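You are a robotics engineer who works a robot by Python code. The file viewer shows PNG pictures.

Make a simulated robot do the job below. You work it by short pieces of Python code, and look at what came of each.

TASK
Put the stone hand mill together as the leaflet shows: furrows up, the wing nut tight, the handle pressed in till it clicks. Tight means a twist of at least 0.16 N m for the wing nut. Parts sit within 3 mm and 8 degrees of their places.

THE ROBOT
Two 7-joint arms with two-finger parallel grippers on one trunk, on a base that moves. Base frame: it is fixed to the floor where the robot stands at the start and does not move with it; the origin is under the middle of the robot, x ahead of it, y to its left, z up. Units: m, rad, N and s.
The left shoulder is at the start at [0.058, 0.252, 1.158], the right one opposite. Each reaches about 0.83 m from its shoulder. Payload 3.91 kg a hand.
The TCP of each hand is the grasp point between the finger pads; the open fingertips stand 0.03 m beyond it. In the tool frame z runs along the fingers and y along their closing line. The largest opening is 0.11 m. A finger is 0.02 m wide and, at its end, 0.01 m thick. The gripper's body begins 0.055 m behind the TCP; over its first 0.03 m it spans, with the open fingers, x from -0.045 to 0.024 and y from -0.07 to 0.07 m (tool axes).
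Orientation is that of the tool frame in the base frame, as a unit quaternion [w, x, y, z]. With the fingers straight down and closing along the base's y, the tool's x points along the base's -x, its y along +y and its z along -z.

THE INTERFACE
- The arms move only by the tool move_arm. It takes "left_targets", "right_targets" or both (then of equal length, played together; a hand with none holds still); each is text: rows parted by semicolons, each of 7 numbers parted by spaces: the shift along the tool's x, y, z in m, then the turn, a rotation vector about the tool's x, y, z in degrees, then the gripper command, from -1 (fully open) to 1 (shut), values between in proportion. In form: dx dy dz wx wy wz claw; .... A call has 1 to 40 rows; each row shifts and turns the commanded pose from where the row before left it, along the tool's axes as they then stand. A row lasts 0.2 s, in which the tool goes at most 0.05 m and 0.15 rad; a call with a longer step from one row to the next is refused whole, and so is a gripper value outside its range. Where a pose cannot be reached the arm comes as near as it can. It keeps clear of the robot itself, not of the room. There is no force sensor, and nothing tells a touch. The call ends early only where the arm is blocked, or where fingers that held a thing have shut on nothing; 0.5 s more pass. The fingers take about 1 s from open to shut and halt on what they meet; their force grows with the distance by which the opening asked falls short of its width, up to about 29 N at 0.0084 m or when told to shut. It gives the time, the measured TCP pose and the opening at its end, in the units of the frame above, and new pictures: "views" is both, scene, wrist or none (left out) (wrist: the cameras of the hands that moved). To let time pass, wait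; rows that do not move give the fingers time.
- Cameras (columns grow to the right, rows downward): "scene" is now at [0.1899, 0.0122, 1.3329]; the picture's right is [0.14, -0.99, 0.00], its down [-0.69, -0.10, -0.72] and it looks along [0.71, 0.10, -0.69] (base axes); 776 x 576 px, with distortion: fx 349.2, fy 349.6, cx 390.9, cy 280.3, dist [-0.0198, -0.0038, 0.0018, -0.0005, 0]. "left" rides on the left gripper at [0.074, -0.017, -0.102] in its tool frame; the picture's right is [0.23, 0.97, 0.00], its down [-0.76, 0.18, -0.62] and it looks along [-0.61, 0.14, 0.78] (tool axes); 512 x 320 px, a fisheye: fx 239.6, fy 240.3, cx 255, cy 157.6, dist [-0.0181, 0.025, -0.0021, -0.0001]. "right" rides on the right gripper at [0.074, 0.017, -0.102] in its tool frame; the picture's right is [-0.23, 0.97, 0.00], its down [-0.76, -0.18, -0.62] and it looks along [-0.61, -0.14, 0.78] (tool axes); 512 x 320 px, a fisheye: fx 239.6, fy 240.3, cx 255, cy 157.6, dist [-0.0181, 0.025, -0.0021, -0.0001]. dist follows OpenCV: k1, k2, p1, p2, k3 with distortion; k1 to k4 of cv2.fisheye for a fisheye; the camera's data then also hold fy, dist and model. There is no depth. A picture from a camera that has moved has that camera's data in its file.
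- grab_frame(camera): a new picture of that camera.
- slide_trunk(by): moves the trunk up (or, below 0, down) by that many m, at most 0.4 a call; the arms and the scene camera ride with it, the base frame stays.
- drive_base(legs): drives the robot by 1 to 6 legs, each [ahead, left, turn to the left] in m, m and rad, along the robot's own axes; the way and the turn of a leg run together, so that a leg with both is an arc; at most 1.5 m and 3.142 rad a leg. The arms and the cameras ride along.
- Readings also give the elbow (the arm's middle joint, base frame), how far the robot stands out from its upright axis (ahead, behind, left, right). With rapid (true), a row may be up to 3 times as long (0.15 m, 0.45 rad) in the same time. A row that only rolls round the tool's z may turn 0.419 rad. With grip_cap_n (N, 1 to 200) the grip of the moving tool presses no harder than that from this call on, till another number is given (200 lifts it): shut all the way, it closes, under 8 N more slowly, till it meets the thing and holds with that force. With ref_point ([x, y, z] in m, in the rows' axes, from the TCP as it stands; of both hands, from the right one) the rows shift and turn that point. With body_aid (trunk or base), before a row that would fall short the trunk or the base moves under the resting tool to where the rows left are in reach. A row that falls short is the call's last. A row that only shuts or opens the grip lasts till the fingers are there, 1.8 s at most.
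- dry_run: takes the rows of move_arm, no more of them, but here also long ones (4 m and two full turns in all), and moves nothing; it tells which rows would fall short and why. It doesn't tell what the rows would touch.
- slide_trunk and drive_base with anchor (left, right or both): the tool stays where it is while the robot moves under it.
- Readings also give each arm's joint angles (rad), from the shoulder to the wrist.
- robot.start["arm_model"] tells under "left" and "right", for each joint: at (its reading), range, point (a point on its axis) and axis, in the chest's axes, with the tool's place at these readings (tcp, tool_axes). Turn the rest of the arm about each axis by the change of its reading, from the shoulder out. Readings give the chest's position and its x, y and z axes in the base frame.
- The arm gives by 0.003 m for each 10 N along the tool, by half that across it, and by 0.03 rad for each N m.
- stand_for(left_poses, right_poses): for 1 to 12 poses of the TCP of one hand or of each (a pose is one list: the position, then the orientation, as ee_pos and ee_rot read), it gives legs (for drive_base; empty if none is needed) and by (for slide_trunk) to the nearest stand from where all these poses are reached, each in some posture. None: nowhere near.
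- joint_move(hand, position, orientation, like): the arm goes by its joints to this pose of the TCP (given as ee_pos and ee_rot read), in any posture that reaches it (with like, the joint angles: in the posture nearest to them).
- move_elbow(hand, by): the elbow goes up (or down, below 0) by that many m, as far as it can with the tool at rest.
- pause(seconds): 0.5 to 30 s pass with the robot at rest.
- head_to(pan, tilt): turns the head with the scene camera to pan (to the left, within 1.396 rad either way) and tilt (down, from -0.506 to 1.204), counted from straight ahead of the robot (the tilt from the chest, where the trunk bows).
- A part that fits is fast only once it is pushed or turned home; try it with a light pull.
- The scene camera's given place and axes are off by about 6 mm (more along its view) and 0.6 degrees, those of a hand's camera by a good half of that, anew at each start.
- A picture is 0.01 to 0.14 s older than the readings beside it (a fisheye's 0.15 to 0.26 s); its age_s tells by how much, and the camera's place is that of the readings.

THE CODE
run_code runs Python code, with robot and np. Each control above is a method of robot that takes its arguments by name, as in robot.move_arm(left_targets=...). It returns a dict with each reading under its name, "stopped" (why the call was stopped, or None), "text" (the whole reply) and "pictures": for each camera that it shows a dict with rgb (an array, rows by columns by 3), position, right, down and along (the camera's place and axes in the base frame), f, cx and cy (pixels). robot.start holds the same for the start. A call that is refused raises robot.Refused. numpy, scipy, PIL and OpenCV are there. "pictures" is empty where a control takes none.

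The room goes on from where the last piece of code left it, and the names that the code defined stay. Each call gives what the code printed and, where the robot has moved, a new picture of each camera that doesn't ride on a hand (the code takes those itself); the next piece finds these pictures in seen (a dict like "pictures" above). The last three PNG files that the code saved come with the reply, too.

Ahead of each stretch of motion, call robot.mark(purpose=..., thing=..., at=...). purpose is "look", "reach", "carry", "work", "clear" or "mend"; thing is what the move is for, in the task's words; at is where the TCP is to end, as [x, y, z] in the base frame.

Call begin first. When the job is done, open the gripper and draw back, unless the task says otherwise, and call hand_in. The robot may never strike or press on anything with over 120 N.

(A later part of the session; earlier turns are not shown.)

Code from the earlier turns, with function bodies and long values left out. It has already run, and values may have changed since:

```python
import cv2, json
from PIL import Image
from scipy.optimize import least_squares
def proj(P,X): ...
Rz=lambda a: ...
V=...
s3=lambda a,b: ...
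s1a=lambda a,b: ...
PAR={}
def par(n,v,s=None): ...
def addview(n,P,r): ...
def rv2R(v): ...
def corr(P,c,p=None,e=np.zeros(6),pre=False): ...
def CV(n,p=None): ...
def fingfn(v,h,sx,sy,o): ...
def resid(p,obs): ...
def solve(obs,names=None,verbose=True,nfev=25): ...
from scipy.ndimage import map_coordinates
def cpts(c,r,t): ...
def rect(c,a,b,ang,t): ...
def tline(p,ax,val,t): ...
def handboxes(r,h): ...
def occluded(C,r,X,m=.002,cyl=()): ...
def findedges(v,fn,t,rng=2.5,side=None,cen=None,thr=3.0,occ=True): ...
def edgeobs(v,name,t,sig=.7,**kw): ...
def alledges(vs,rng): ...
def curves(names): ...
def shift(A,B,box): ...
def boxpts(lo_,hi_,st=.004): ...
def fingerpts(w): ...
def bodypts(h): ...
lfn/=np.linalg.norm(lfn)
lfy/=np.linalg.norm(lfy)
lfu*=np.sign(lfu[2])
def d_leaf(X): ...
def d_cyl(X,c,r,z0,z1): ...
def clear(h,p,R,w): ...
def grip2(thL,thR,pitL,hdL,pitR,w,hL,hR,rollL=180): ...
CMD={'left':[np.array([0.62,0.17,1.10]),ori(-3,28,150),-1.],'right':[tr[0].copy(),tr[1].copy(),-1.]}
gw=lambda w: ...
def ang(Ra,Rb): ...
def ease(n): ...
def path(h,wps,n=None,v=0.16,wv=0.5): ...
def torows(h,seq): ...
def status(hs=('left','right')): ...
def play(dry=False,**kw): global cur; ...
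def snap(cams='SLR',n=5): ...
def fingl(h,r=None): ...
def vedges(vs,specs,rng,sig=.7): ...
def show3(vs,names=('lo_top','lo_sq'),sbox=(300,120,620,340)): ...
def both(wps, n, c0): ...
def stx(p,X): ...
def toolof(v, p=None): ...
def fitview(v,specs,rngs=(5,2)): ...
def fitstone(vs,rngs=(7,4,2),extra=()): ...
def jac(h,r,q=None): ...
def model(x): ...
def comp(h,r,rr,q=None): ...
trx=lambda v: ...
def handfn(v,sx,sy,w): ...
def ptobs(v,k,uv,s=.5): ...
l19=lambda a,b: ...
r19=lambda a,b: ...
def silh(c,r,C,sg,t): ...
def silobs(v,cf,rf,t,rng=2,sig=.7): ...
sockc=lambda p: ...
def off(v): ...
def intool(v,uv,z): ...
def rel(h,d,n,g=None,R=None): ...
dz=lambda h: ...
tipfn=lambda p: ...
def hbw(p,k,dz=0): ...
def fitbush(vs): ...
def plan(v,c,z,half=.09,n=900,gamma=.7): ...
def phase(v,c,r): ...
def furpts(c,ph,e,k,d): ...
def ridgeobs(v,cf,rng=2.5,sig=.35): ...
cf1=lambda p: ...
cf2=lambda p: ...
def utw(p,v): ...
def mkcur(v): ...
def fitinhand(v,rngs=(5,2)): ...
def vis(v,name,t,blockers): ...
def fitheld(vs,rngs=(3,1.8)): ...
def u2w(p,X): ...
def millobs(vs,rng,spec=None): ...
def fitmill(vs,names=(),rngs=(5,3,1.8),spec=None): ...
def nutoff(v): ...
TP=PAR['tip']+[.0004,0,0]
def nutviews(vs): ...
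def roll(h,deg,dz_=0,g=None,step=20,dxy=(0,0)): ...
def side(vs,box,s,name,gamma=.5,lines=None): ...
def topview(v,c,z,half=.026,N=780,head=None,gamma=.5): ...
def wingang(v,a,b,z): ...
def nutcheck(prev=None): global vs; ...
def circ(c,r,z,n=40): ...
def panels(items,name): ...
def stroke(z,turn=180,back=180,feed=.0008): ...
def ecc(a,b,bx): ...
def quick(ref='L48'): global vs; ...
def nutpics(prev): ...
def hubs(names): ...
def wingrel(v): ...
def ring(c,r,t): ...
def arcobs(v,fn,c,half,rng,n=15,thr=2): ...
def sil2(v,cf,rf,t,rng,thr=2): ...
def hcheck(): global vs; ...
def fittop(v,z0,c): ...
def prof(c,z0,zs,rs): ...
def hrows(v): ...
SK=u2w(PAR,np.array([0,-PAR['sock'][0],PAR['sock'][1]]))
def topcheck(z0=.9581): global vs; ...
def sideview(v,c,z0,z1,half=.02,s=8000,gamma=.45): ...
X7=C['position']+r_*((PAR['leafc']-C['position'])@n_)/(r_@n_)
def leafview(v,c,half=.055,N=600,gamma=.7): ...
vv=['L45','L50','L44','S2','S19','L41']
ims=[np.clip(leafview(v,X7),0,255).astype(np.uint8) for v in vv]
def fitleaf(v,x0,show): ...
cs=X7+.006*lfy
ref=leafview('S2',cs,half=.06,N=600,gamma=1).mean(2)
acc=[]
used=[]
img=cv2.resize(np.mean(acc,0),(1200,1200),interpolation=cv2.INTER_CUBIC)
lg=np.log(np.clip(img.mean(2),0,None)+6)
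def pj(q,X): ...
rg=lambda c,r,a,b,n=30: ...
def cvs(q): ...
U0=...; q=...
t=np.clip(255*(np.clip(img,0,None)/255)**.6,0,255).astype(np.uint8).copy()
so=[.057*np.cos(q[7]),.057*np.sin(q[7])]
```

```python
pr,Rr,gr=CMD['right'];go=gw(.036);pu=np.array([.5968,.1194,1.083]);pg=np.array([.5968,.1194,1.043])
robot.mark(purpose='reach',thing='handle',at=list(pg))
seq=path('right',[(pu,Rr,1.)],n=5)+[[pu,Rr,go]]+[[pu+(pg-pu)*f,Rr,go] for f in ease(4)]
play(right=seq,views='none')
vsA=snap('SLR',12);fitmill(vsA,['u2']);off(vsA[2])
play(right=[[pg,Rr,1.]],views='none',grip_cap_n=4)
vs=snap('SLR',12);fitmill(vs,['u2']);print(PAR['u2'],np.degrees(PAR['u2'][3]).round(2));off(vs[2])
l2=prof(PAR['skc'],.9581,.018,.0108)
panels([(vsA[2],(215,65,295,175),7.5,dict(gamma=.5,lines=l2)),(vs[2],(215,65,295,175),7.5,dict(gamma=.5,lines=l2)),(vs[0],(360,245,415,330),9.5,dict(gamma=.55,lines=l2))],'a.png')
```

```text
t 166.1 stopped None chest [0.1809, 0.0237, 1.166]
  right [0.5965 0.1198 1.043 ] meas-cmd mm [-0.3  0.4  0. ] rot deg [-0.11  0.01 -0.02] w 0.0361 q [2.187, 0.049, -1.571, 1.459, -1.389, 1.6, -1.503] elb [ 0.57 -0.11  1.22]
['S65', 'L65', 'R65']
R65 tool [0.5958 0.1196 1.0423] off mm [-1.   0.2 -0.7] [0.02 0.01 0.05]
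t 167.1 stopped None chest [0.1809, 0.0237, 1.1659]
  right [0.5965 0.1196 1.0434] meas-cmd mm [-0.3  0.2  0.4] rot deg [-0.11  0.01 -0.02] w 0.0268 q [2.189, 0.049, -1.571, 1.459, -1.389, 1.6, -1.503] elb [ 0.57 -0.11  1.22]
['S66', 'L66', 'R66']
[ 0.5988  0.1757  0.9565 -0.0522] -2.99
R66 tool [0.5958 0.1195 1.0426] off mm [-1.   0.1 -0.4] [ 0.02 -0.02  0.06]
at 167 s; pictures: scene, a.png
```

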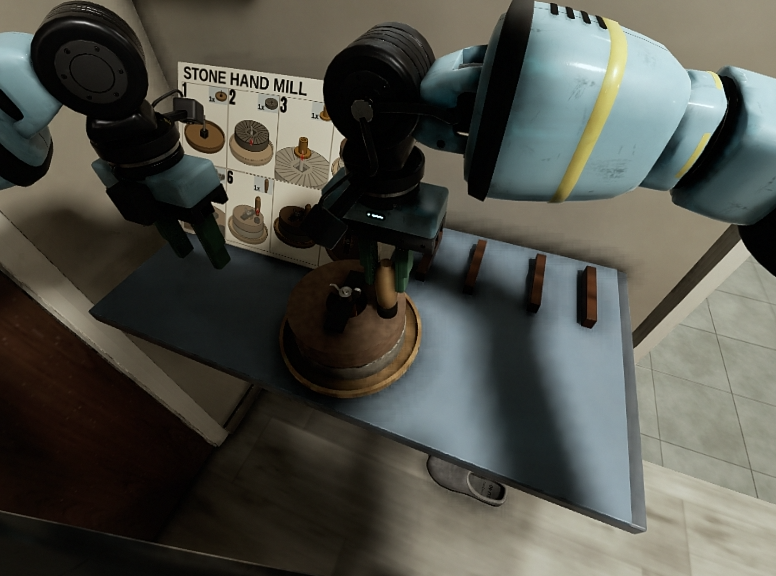

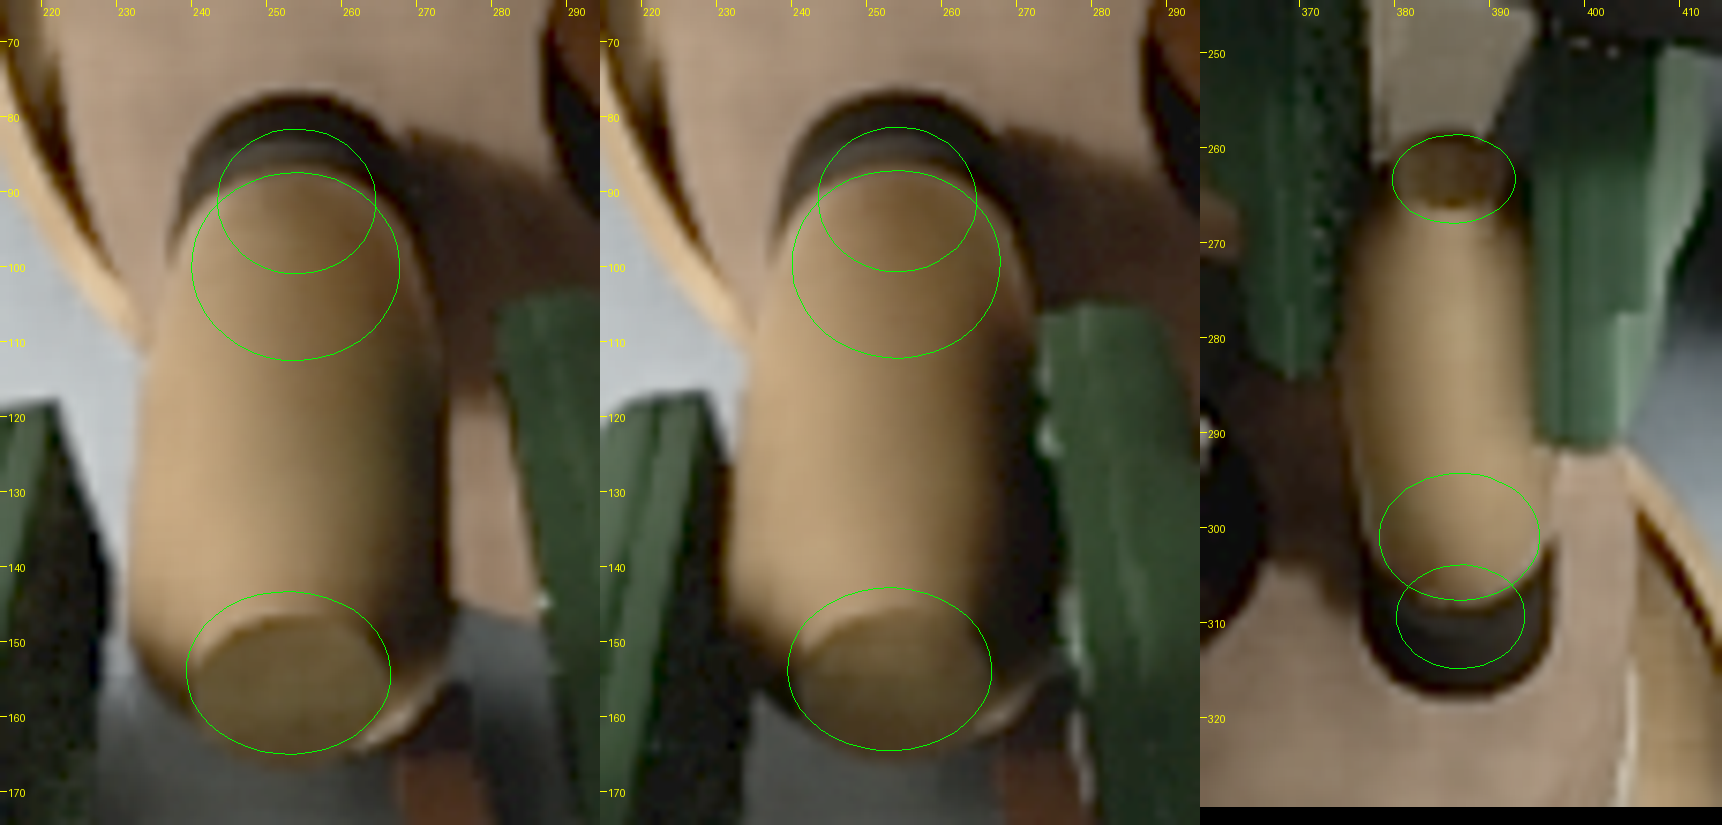

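```python
robot.mark(purpose='work',thing='handle',at=[.5968,.1194,1.049])
play(right=rel('right',[0,0,.006],3),views='none')
def toph(vs):
    par('ht',np.r_[u2w(PAR,np.array([0,-.057,0]))[:2],1.047,.0068],[.001,.001,.01,.0005])
    for rng in(5,2.5,1.5):
        E=[o for v in(vs[0],vs[2]) for o in arcobs(v,lambda p,t:ring(p['ht'][:3],p['ht'][3],t),SK,170,rng if v[0]=='R' else min(rng,2.5),n=30,thr=1)];solve(E,names=['ht'],verbose=False)
    print(vs[0],'handle top',PAR['ht'],'above stone',round(PAR['ht'][2]-.9562,4))
toph(vsA);toph(vs);vsB=vs
vs=snap('SLR',12);fitmill(vs,['u2']);print(PAR['u2'],np.degrees(PAR['u2'][3]).round(2));off(vs[2]);toph(vs)
print('top in hand cam',ecc(vsB[2],vs[2],(238,142,268,170)))
panels([(vsB[2],(225,65,285,175),7.5,dict(gamma=.5,lines=l2)),(vs[2],(225,65,285,175),7.5,dict(gamma=.5,lines=l2)),(vsB[0],(368,245,405,330),9.5,dict(gamma=.55,lines=l2)),(vs[0],(368,245,405,330),9.5,dict(gamma=.55,lines=l2))],'a.png')
```

```text
t 168.6 stopped None chest [0.1808, 0.0241, 1.1659]
  right [0.5961 0.1188 1.0464] meas-cmd mm [-0.7 -0.6 -2.6] rot deg [ 0.23 -0.02 -0.02] w 0.0266 q [2.194, 0.052, -1.564, 1.461, -1.386, 1.604, -1.503] elb [ 0.56 -0.11  1.22]
S65 handle top [0.5962 0.1189 1.0466 0.007 ] above stone 0.0904
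S66 handle top [0.5962 0.1191 1.0466 0.0069] above stone 0.0904
['S67', 'L67', 'R67']
[ 0.5987  0.1757  0.9566 -0.0526] -3.01
R67 tool [0.5958 0.1189 1.0472] off mm [-1.  -0.5 -1.8] [ 0.19 -0.07  0.12]
S67 handle top [0.596  0.1187 1.0469 0.0069] above stone 0.0907
top in hand cam [nan nan nan]
at 169 s; pictures: scene, a.png
```

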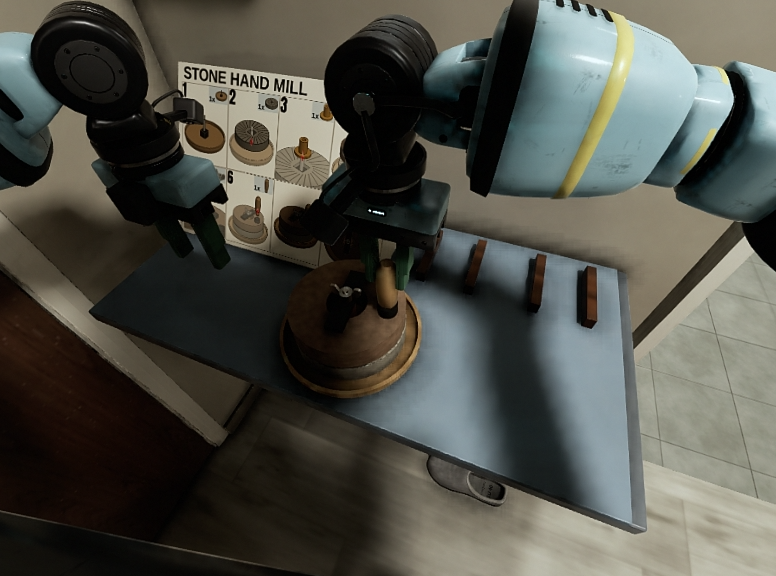

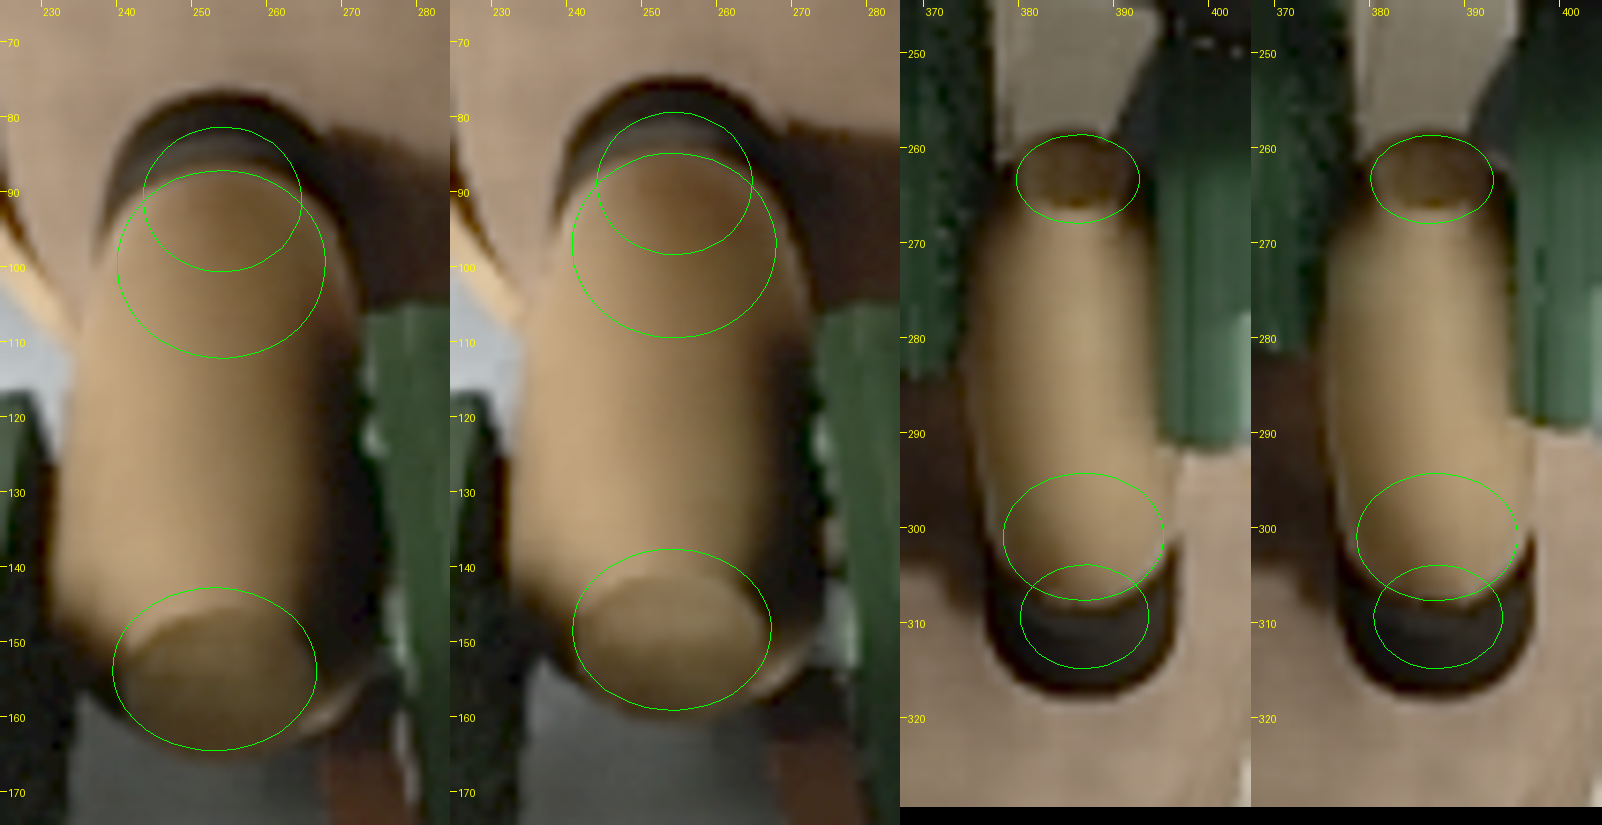

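```python
def fitleaf2(img,x0,show,dd=6):
    g=img.mean(2);lg=np.log(np.clip(g,0,None)+3)
    def pj(q,X):
        cx,cy,s,el,asp,sh,ro=q[:7];b=X[:,2]*np.cos(el)+X[:,1]*np.sin(el);a=X[:,0];w=1+q[10]*b+q[11]*a
        return np.c_[cx+s*(a+sh*b)/w,cy-s*asp*(b+ro*a)/w]
    def cv(q):
        so=[.057*np.cos(q[7]),.057*np.sin(q[7])]
        return [(rg([0,0,0],.08,68,178),'e'),(rg([0,0,0],.08,2,35,10),'e'),(rg(so+[q[8]],.007,60,120,8),'e'),
          (np.array([[so[0]+.0125,so[1],z] for z in np.linspace(.064,.074,5)]),'e'),(np.array([[so[0]-.0123,so[1],z] for z in np.linspace(.078,.072,5)]),'e'),
          (np.array([[.08,0,z] for z in np.linspace(-.02,-.003,5)]),'e'),(np.array([[-.08,0,z] for z in np.linspace(-.003,-.012,5)]),'e'),
          (rg([0,0,0],.08,250,325),'r'),(rg([0,0,-.0342],.08,240,325),'s')]
    x0=np.array(x0,float);q=x0.copy();sd=np.array([50,50,500,.1,.003,.05,.05,.3,.02,5,.03,.03,8])
    for rng in(22,12,9,9):
        ob=[]
        for X,kind in cv(q):
            uv=pj(q,X);tg=np.gradient(uv,axis=0);tg/=np.linalg.norm(tg,axis=1)[:,None];n=np.c_[-tg[:,1],tg[:,0]];s=np.arange(-rng,rng+.1,.5)+{'e':q[9],'r':0,'s':q[12]}[kind]
            sm=lambda o,I:map_coordinates(I,[uv[:,1,None]+n[:,1,None]*(s+o),uv[:,0,None]+n[:,0,None]*(s+o)],order=1)
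            gr=sm(14,lg)+sm(-14,lg)-2*sm(0,lg) if kind=='r' else sm(dd,g)-sm(-dd,g)
            ob.append((uv+n*s[gr.argmax(1)][:,None],n))
        f=lambda q:np.concatenate([(((pj(q,X)-u)*n).sum(1)+{'e':q[9],'r':0,'s':q[12]}[k])/1.5 for (X,k),(u,n) in zip(cv(q),ob)]+[(q-x0)/sd])
        r=least_squares(f,q,loss='soft_l1',x_scale=sd);q=r.x
    print('s',q[2].round(),'el',np.degrees(q[3]).round(1),'az',np.degrees(q[7]).round(1),'asp',q[4].round(3),'H',q[8].round(4),'bias',q[9].round(1),q[12].round(1),q[10:12].round(2),round(r.cost))
    t=np.clip(255*(np.clip(img,0,None)/255)**.55,0,255).astype(np.uint8).copy();so=[.057*np.cos(q[7]),.057*np.sin(q[7])]
    for X in [X for X,_ in cv(q)]+[rg(so+[.016],.0133,0,360),rg(so+[0],.0133,180,360),rg([0,0,.0203],.009,0,360),rg([0,0,0],.0279,0,360)]: cv2.polylines(t,[pj(q,X).round().astype(np.int32)],False,(0,255,0),1)
    Image.fromarray(t[250:1000,130:950]).save(show)
fitleaf2(leafview('L45',cs,half=.06,N=1200,gamma=1),[548,590,4250,.56,1,.012,0,-.6,.089,0,0,0,3],'a.png')
fitleaf2(img,[518,615,4280,.56,1,.015,0,-.6,.089,4,0,0,3],'b.png')
```

```text
s 4278.0 el 32.8 az -33.7 asp 1.0 H 0.092 bias 3.3 9.1 [-0.  0.] 47
s 4357.0 el 32.4 az -32.0 asp 1.0 H 0.089 bias 5.5 9.5 [-0.   -0.01] 98
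at 169 s; pictures: a.png, b.png
```

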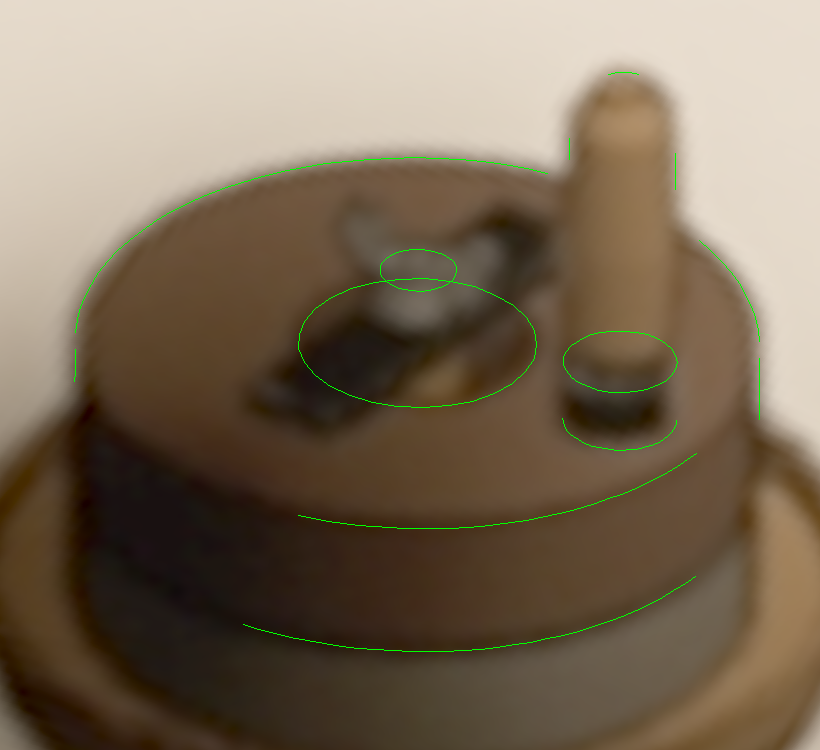

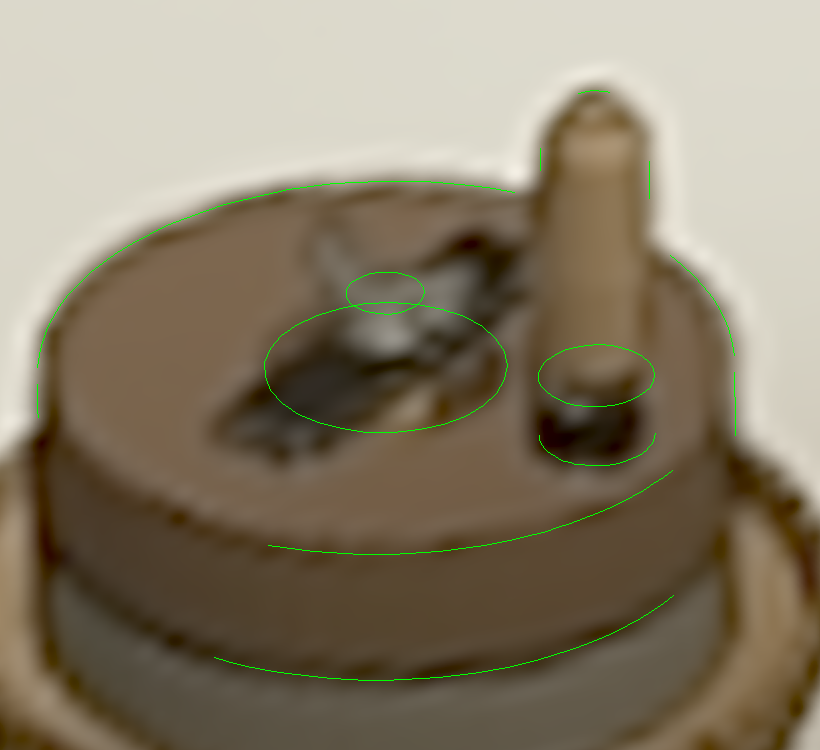

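```python
pr,Rr,gr=CMD['right'];c=np.r_[PAR['u2'][:2],0];p0=np.r_[pr[:2],1.0455]
arc=lambda a:[c+Rz(-a)@(p0-c),Rz(-a)@Rr,1.]
robot.mark(purpose='mend',thing='upper stone',at=list(arc(4.8)[0]))
play(right=[arc(0),arc(1.4),arc(3.4),arc(4.8)],views='none',grip_cap_n=12)
vsB=vs
vs=snap('SLR',12);fitmill(vs,['u2']);fitmill(vs,['u2']);print(PAR['u2'],np.degrees(PAR['u2'][3]).round(2));off(vs[2]);toph(vs)
for k,bx in {'nut':(328,281,364,300),'barend':(318,315,348,337),'tray':(290,365,420,402),'batten':(455,235,495,297)}.items(): print(k,ecc(vsB[0],vs[0],bx))
panels([(vsB[0],(270,245,430,405),5.5,dict(gamma=.55)),(vs[0],(270,245,430,405),5.5,dict(gamma=.55))],'a.png')
panels([(vsB[1],(300,0,512,170),4.2,dict(gamma=.55)),(vs[1],(300,0,512,170),4.2,dict(gamma=.55))],'b.png')
```

```text
t 169.8 stopped None chest [0.1807, 0.0237, 1.166]
  right [0.5918 0.119  1.0451] meas-cmd mm [-0.3 -0.8 -0.4] rot deg [ 0.21 -0.14 -0.04] w 0.0258 q [2.196, 0.056, -1.567, 1.48, -1.384, 1.6, -1.403] elb [ 0.57 -0.11  1.22]
['S68', 'L68', 'R68']
[ 0.5991  0.1752  0.9565 -0.129 ] -7.39
R68 tool [0.592  0.1186 1.0458] off mm [-0.1 -1.1  0.3] [ 0.13 -0.19  0.1 ]
S68 handle top [0.5916 0.1183 1.0462 0.0068] above stone 0.09
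nut [-0.19 -0.13  0.98]
barend [-1.7  -0.46  0.9 ]
tray [-0.12 -0.15  0.97]
batten [-0.19 -0.    0.98]
at 170 s; pictures: scene, a.png, b.png
```

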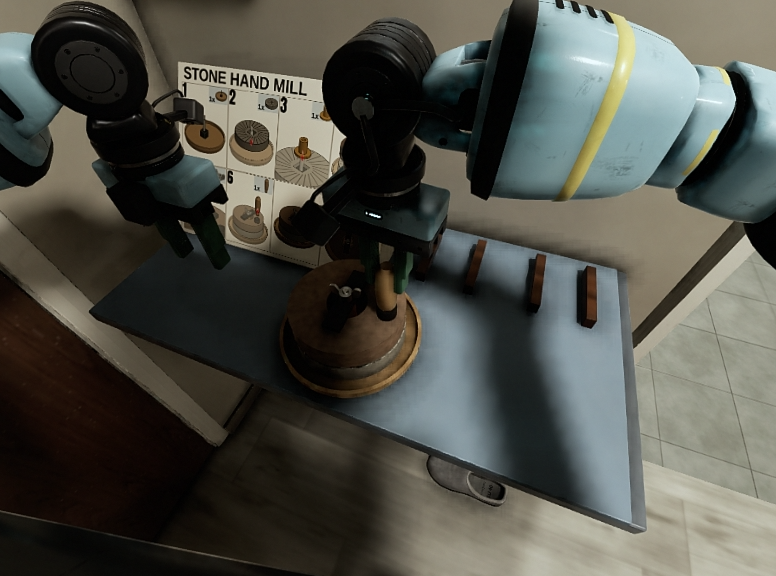

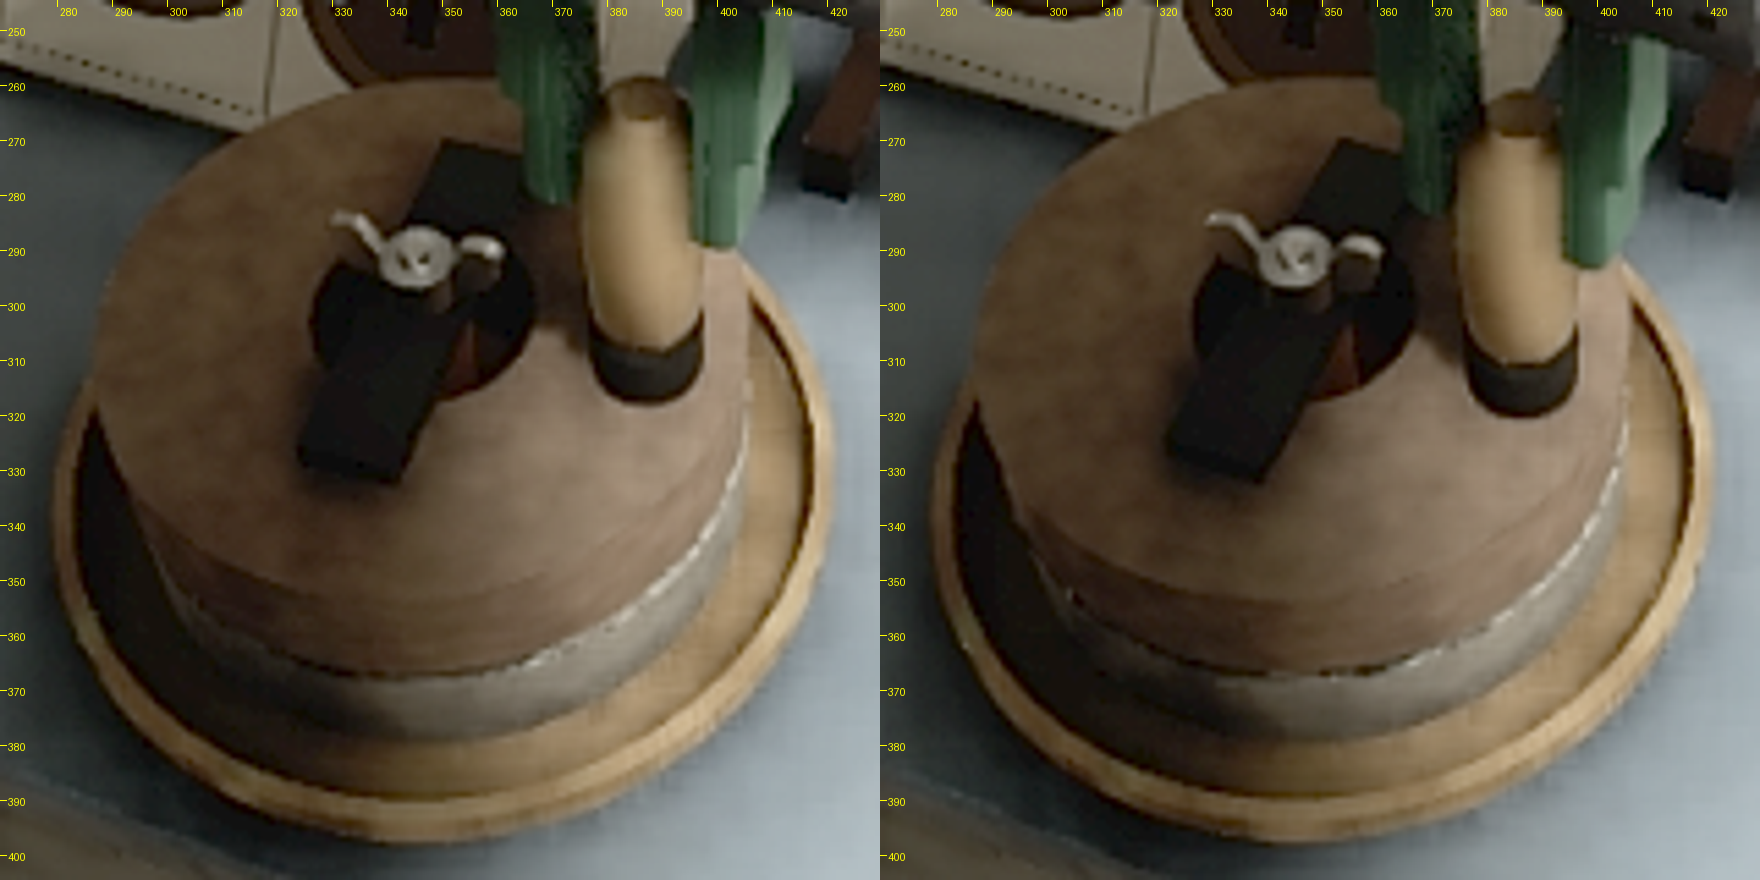

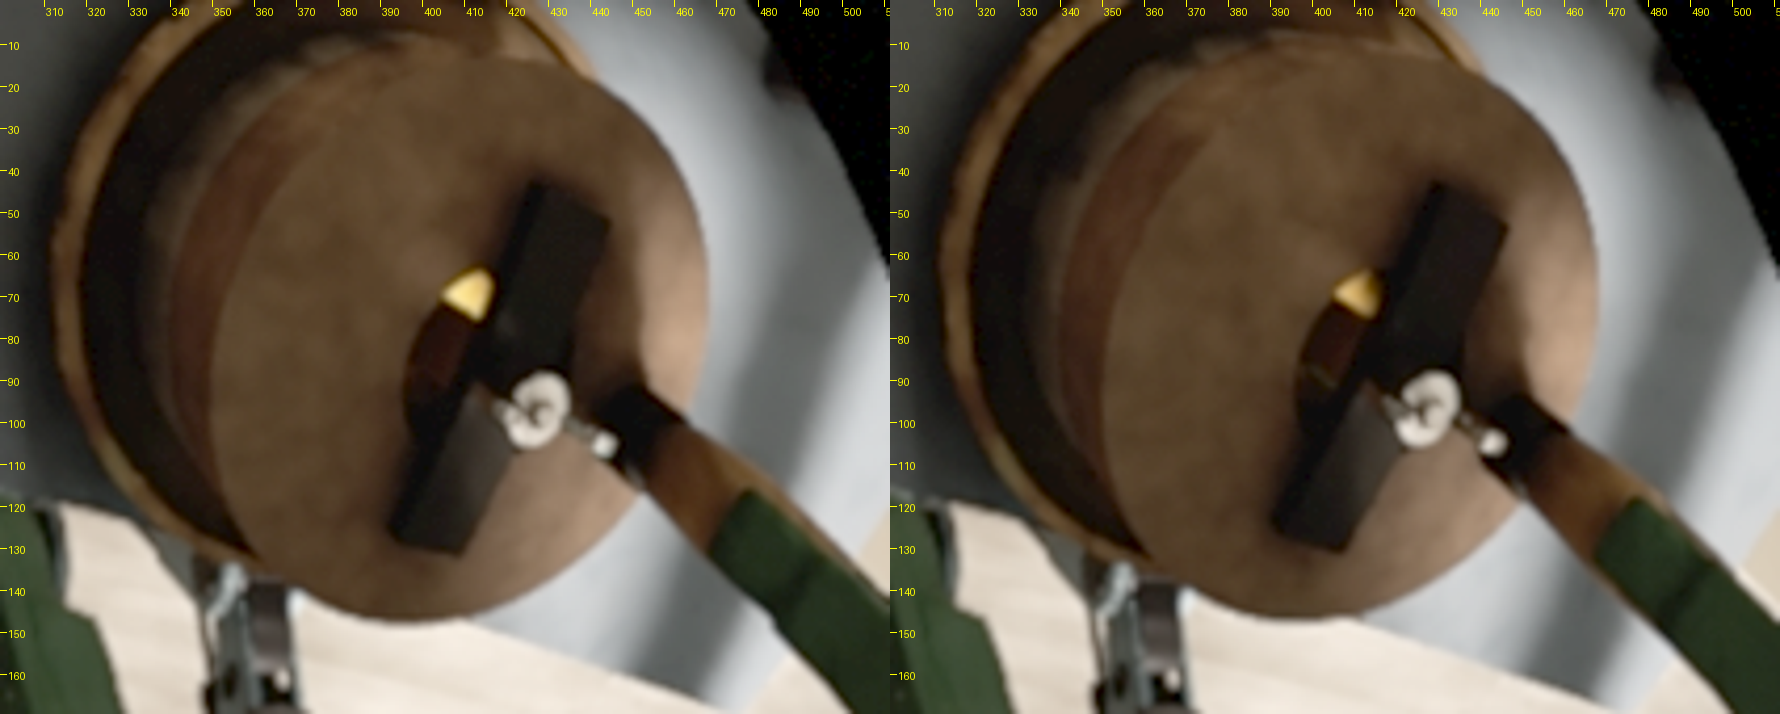

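```python
pr,Rr,gr=CMD['right'];pl,Rl,gl=CMD['left'];go=gw(.05);pe=np.array([.51,-.06,1.10])
robot.mark(purpose='clear',thing='handle',at=list(pe))
play(right=[[pr,Rr,go]],views='none')
Rq=path('right',[(pr+[0,0,.042],Rr,go),(np.array([.575,.08,1.10]),Rr,go),(pe,Rr,go)],n=12)
L=path('left',[(np.array([.51,.39,1.09]),Rl,gl)],n=12)
if play(left=L,right=Rq,dry=True): play(left=L,right=Rq,views='none')
vs=snap('SLR',12);fitmill(vs,['u2']);print(PAR['u2'],np.degrees(PAR['u2'][3]).round(2))
SK=u2w(PAR,np.array([0,-.057,.016]));l3=[circ(SK,.0069,1.0464),circ(TP,.009,.9765)]
panels([(vs[0],(265,235,435,405),5.5,dict(gamma=.6,lines=l3)),('S2',(255,170,390,280),6,dict(gamma=.7))],'a.png')
panels([(vs[1],(0,0,512,320),1.8,dict(gamma=.7,grid=50,lines=l3)),(vs[2],(0,0,512,320),1.8,dict(gamma=.7,grid=50,lines=l3))],'b.png')
for k,bx in {'leaflet':(200,62,405,150),'table':(560,480,650,535)}.items(): print(k,ecc('S2',vs[0],bx))
print('nut',ecc('S54',vs[0],(328,281,364,298)))
```

```text
t 170.6 stopped None chest [0.1808, 0.0237, 1.1659]
  right [0.5913 0.1205 1.0444] meas-cmd mm [-0.8  0.7 -1.1] rot deg [ 0.33 -0.15 -0.04] w 0.0499 q [2.194, 0.056, -1.569, 1.485, -1.386, 1.595, -1.398] elb [ 0.56 -0.12  1.22]
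dry: every row is in reach
t 174.0 stopped None chest [0.1789, 0.0247, 1.1661]
  left [0.5094 0.3915 1.0904] meas-cmd mm [-0.6  1.5  0.4] rot deg [ 0.22 -0.13 -0.02] w 0.0466 q [2.271, 1.213, -1.484, 2.091, 1.822, -1.815, -2.45] elb [0.21 0.62 1.2 ]
  right [ 0.5089 -0.0596  1.101 ] meas-cmd mm [-1.1  0.4  1. ] rot deg [ 0.33 -0.15 -0.16] w 0.0499 q [2.29, 0.602, -1.436, 2.143, -1.211, 1.682, -1.251] elb [ 0.55 -0.29  1.25]
['S69', 'L69', 'R69']
[ 0.5995  0.1756  0.9562 -0.1283] -7.35
leaflet [-0.15  0.11  0.99]
table [-0.14  0.31  0.7 ]
nut [-0.1   0.08  0.92]
at 174 s; pictures: scene, a.png, b.png
```

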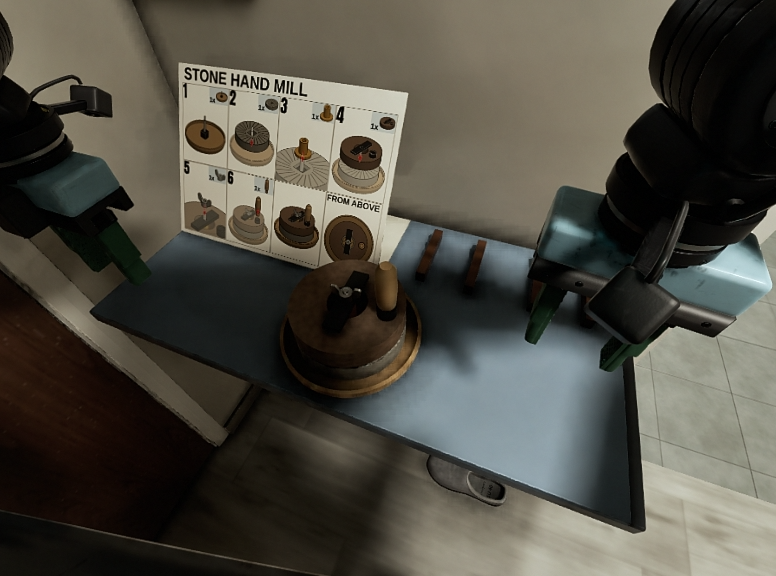

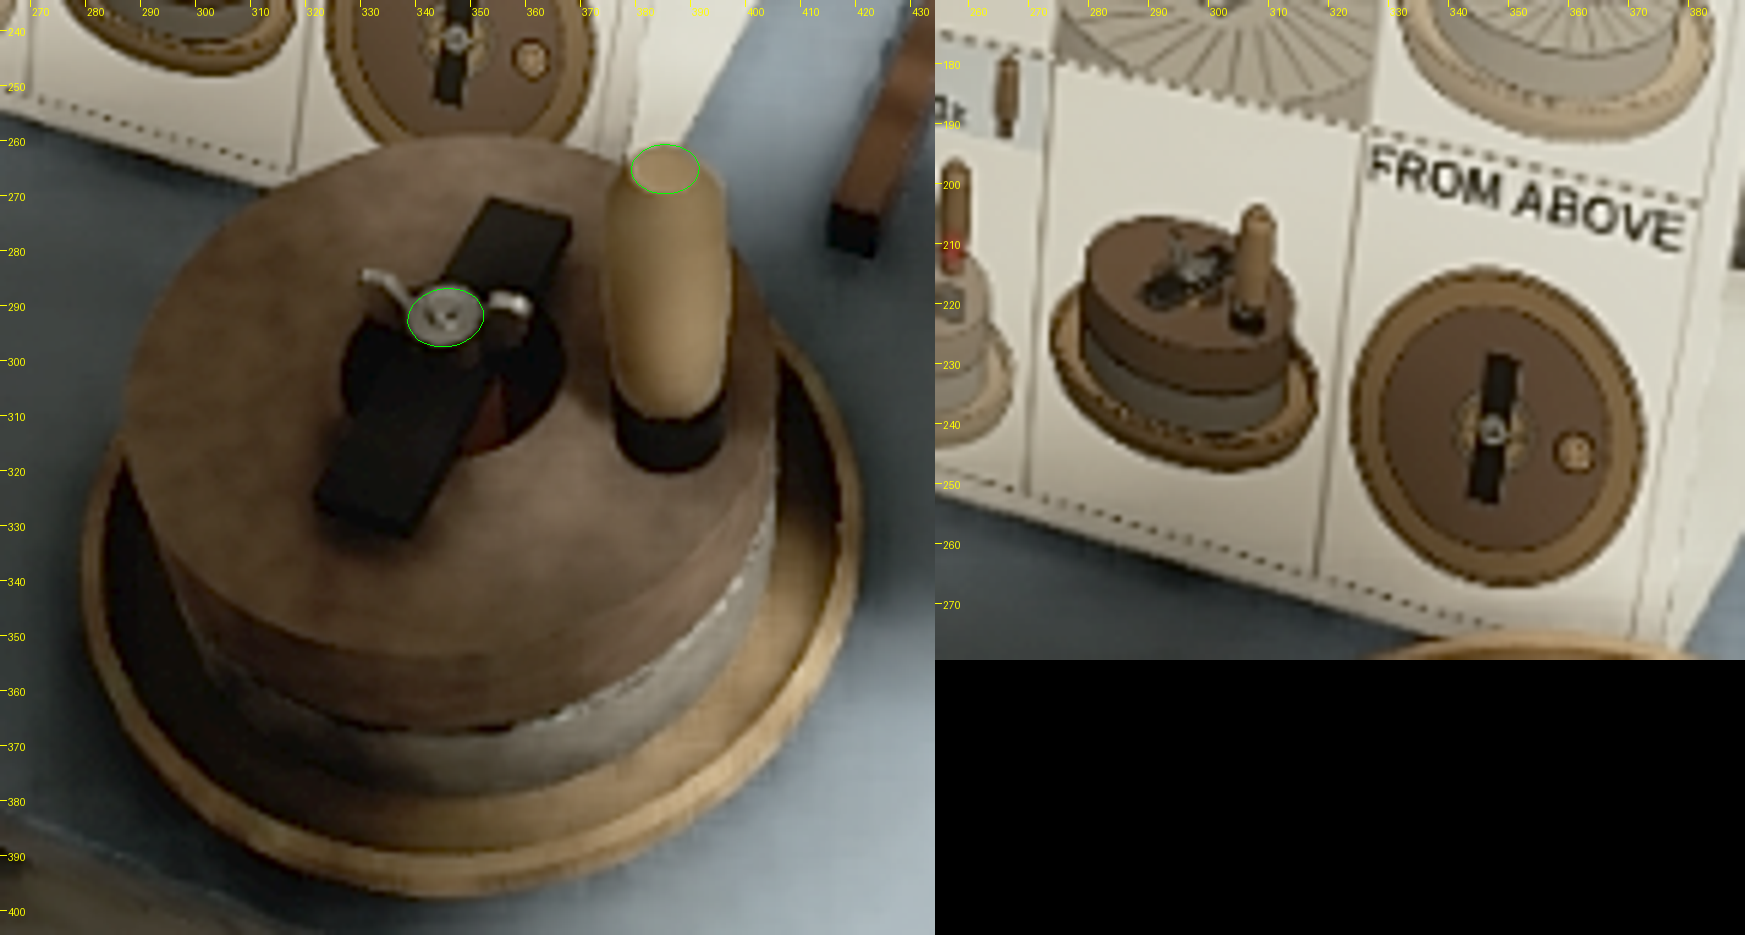

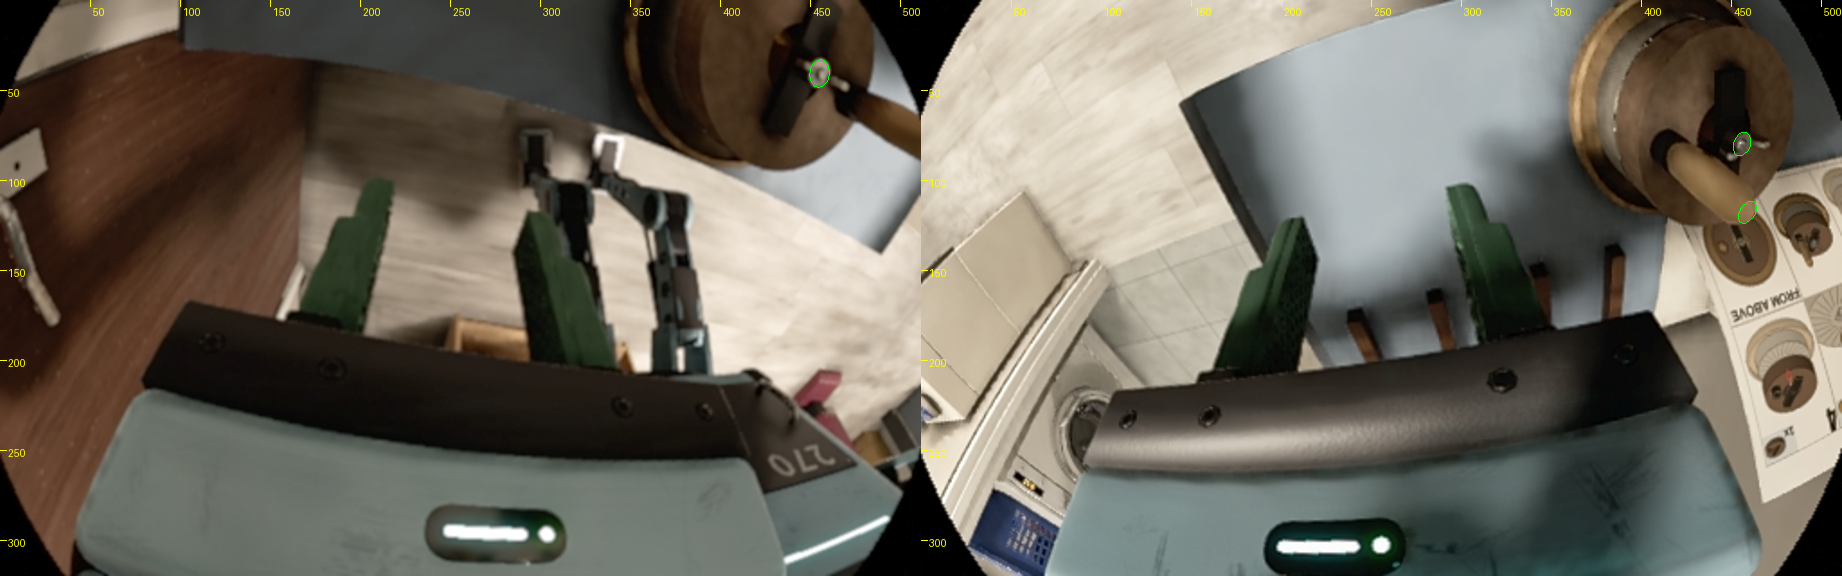

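Request:
hand_in()

```text
Handed in.
```

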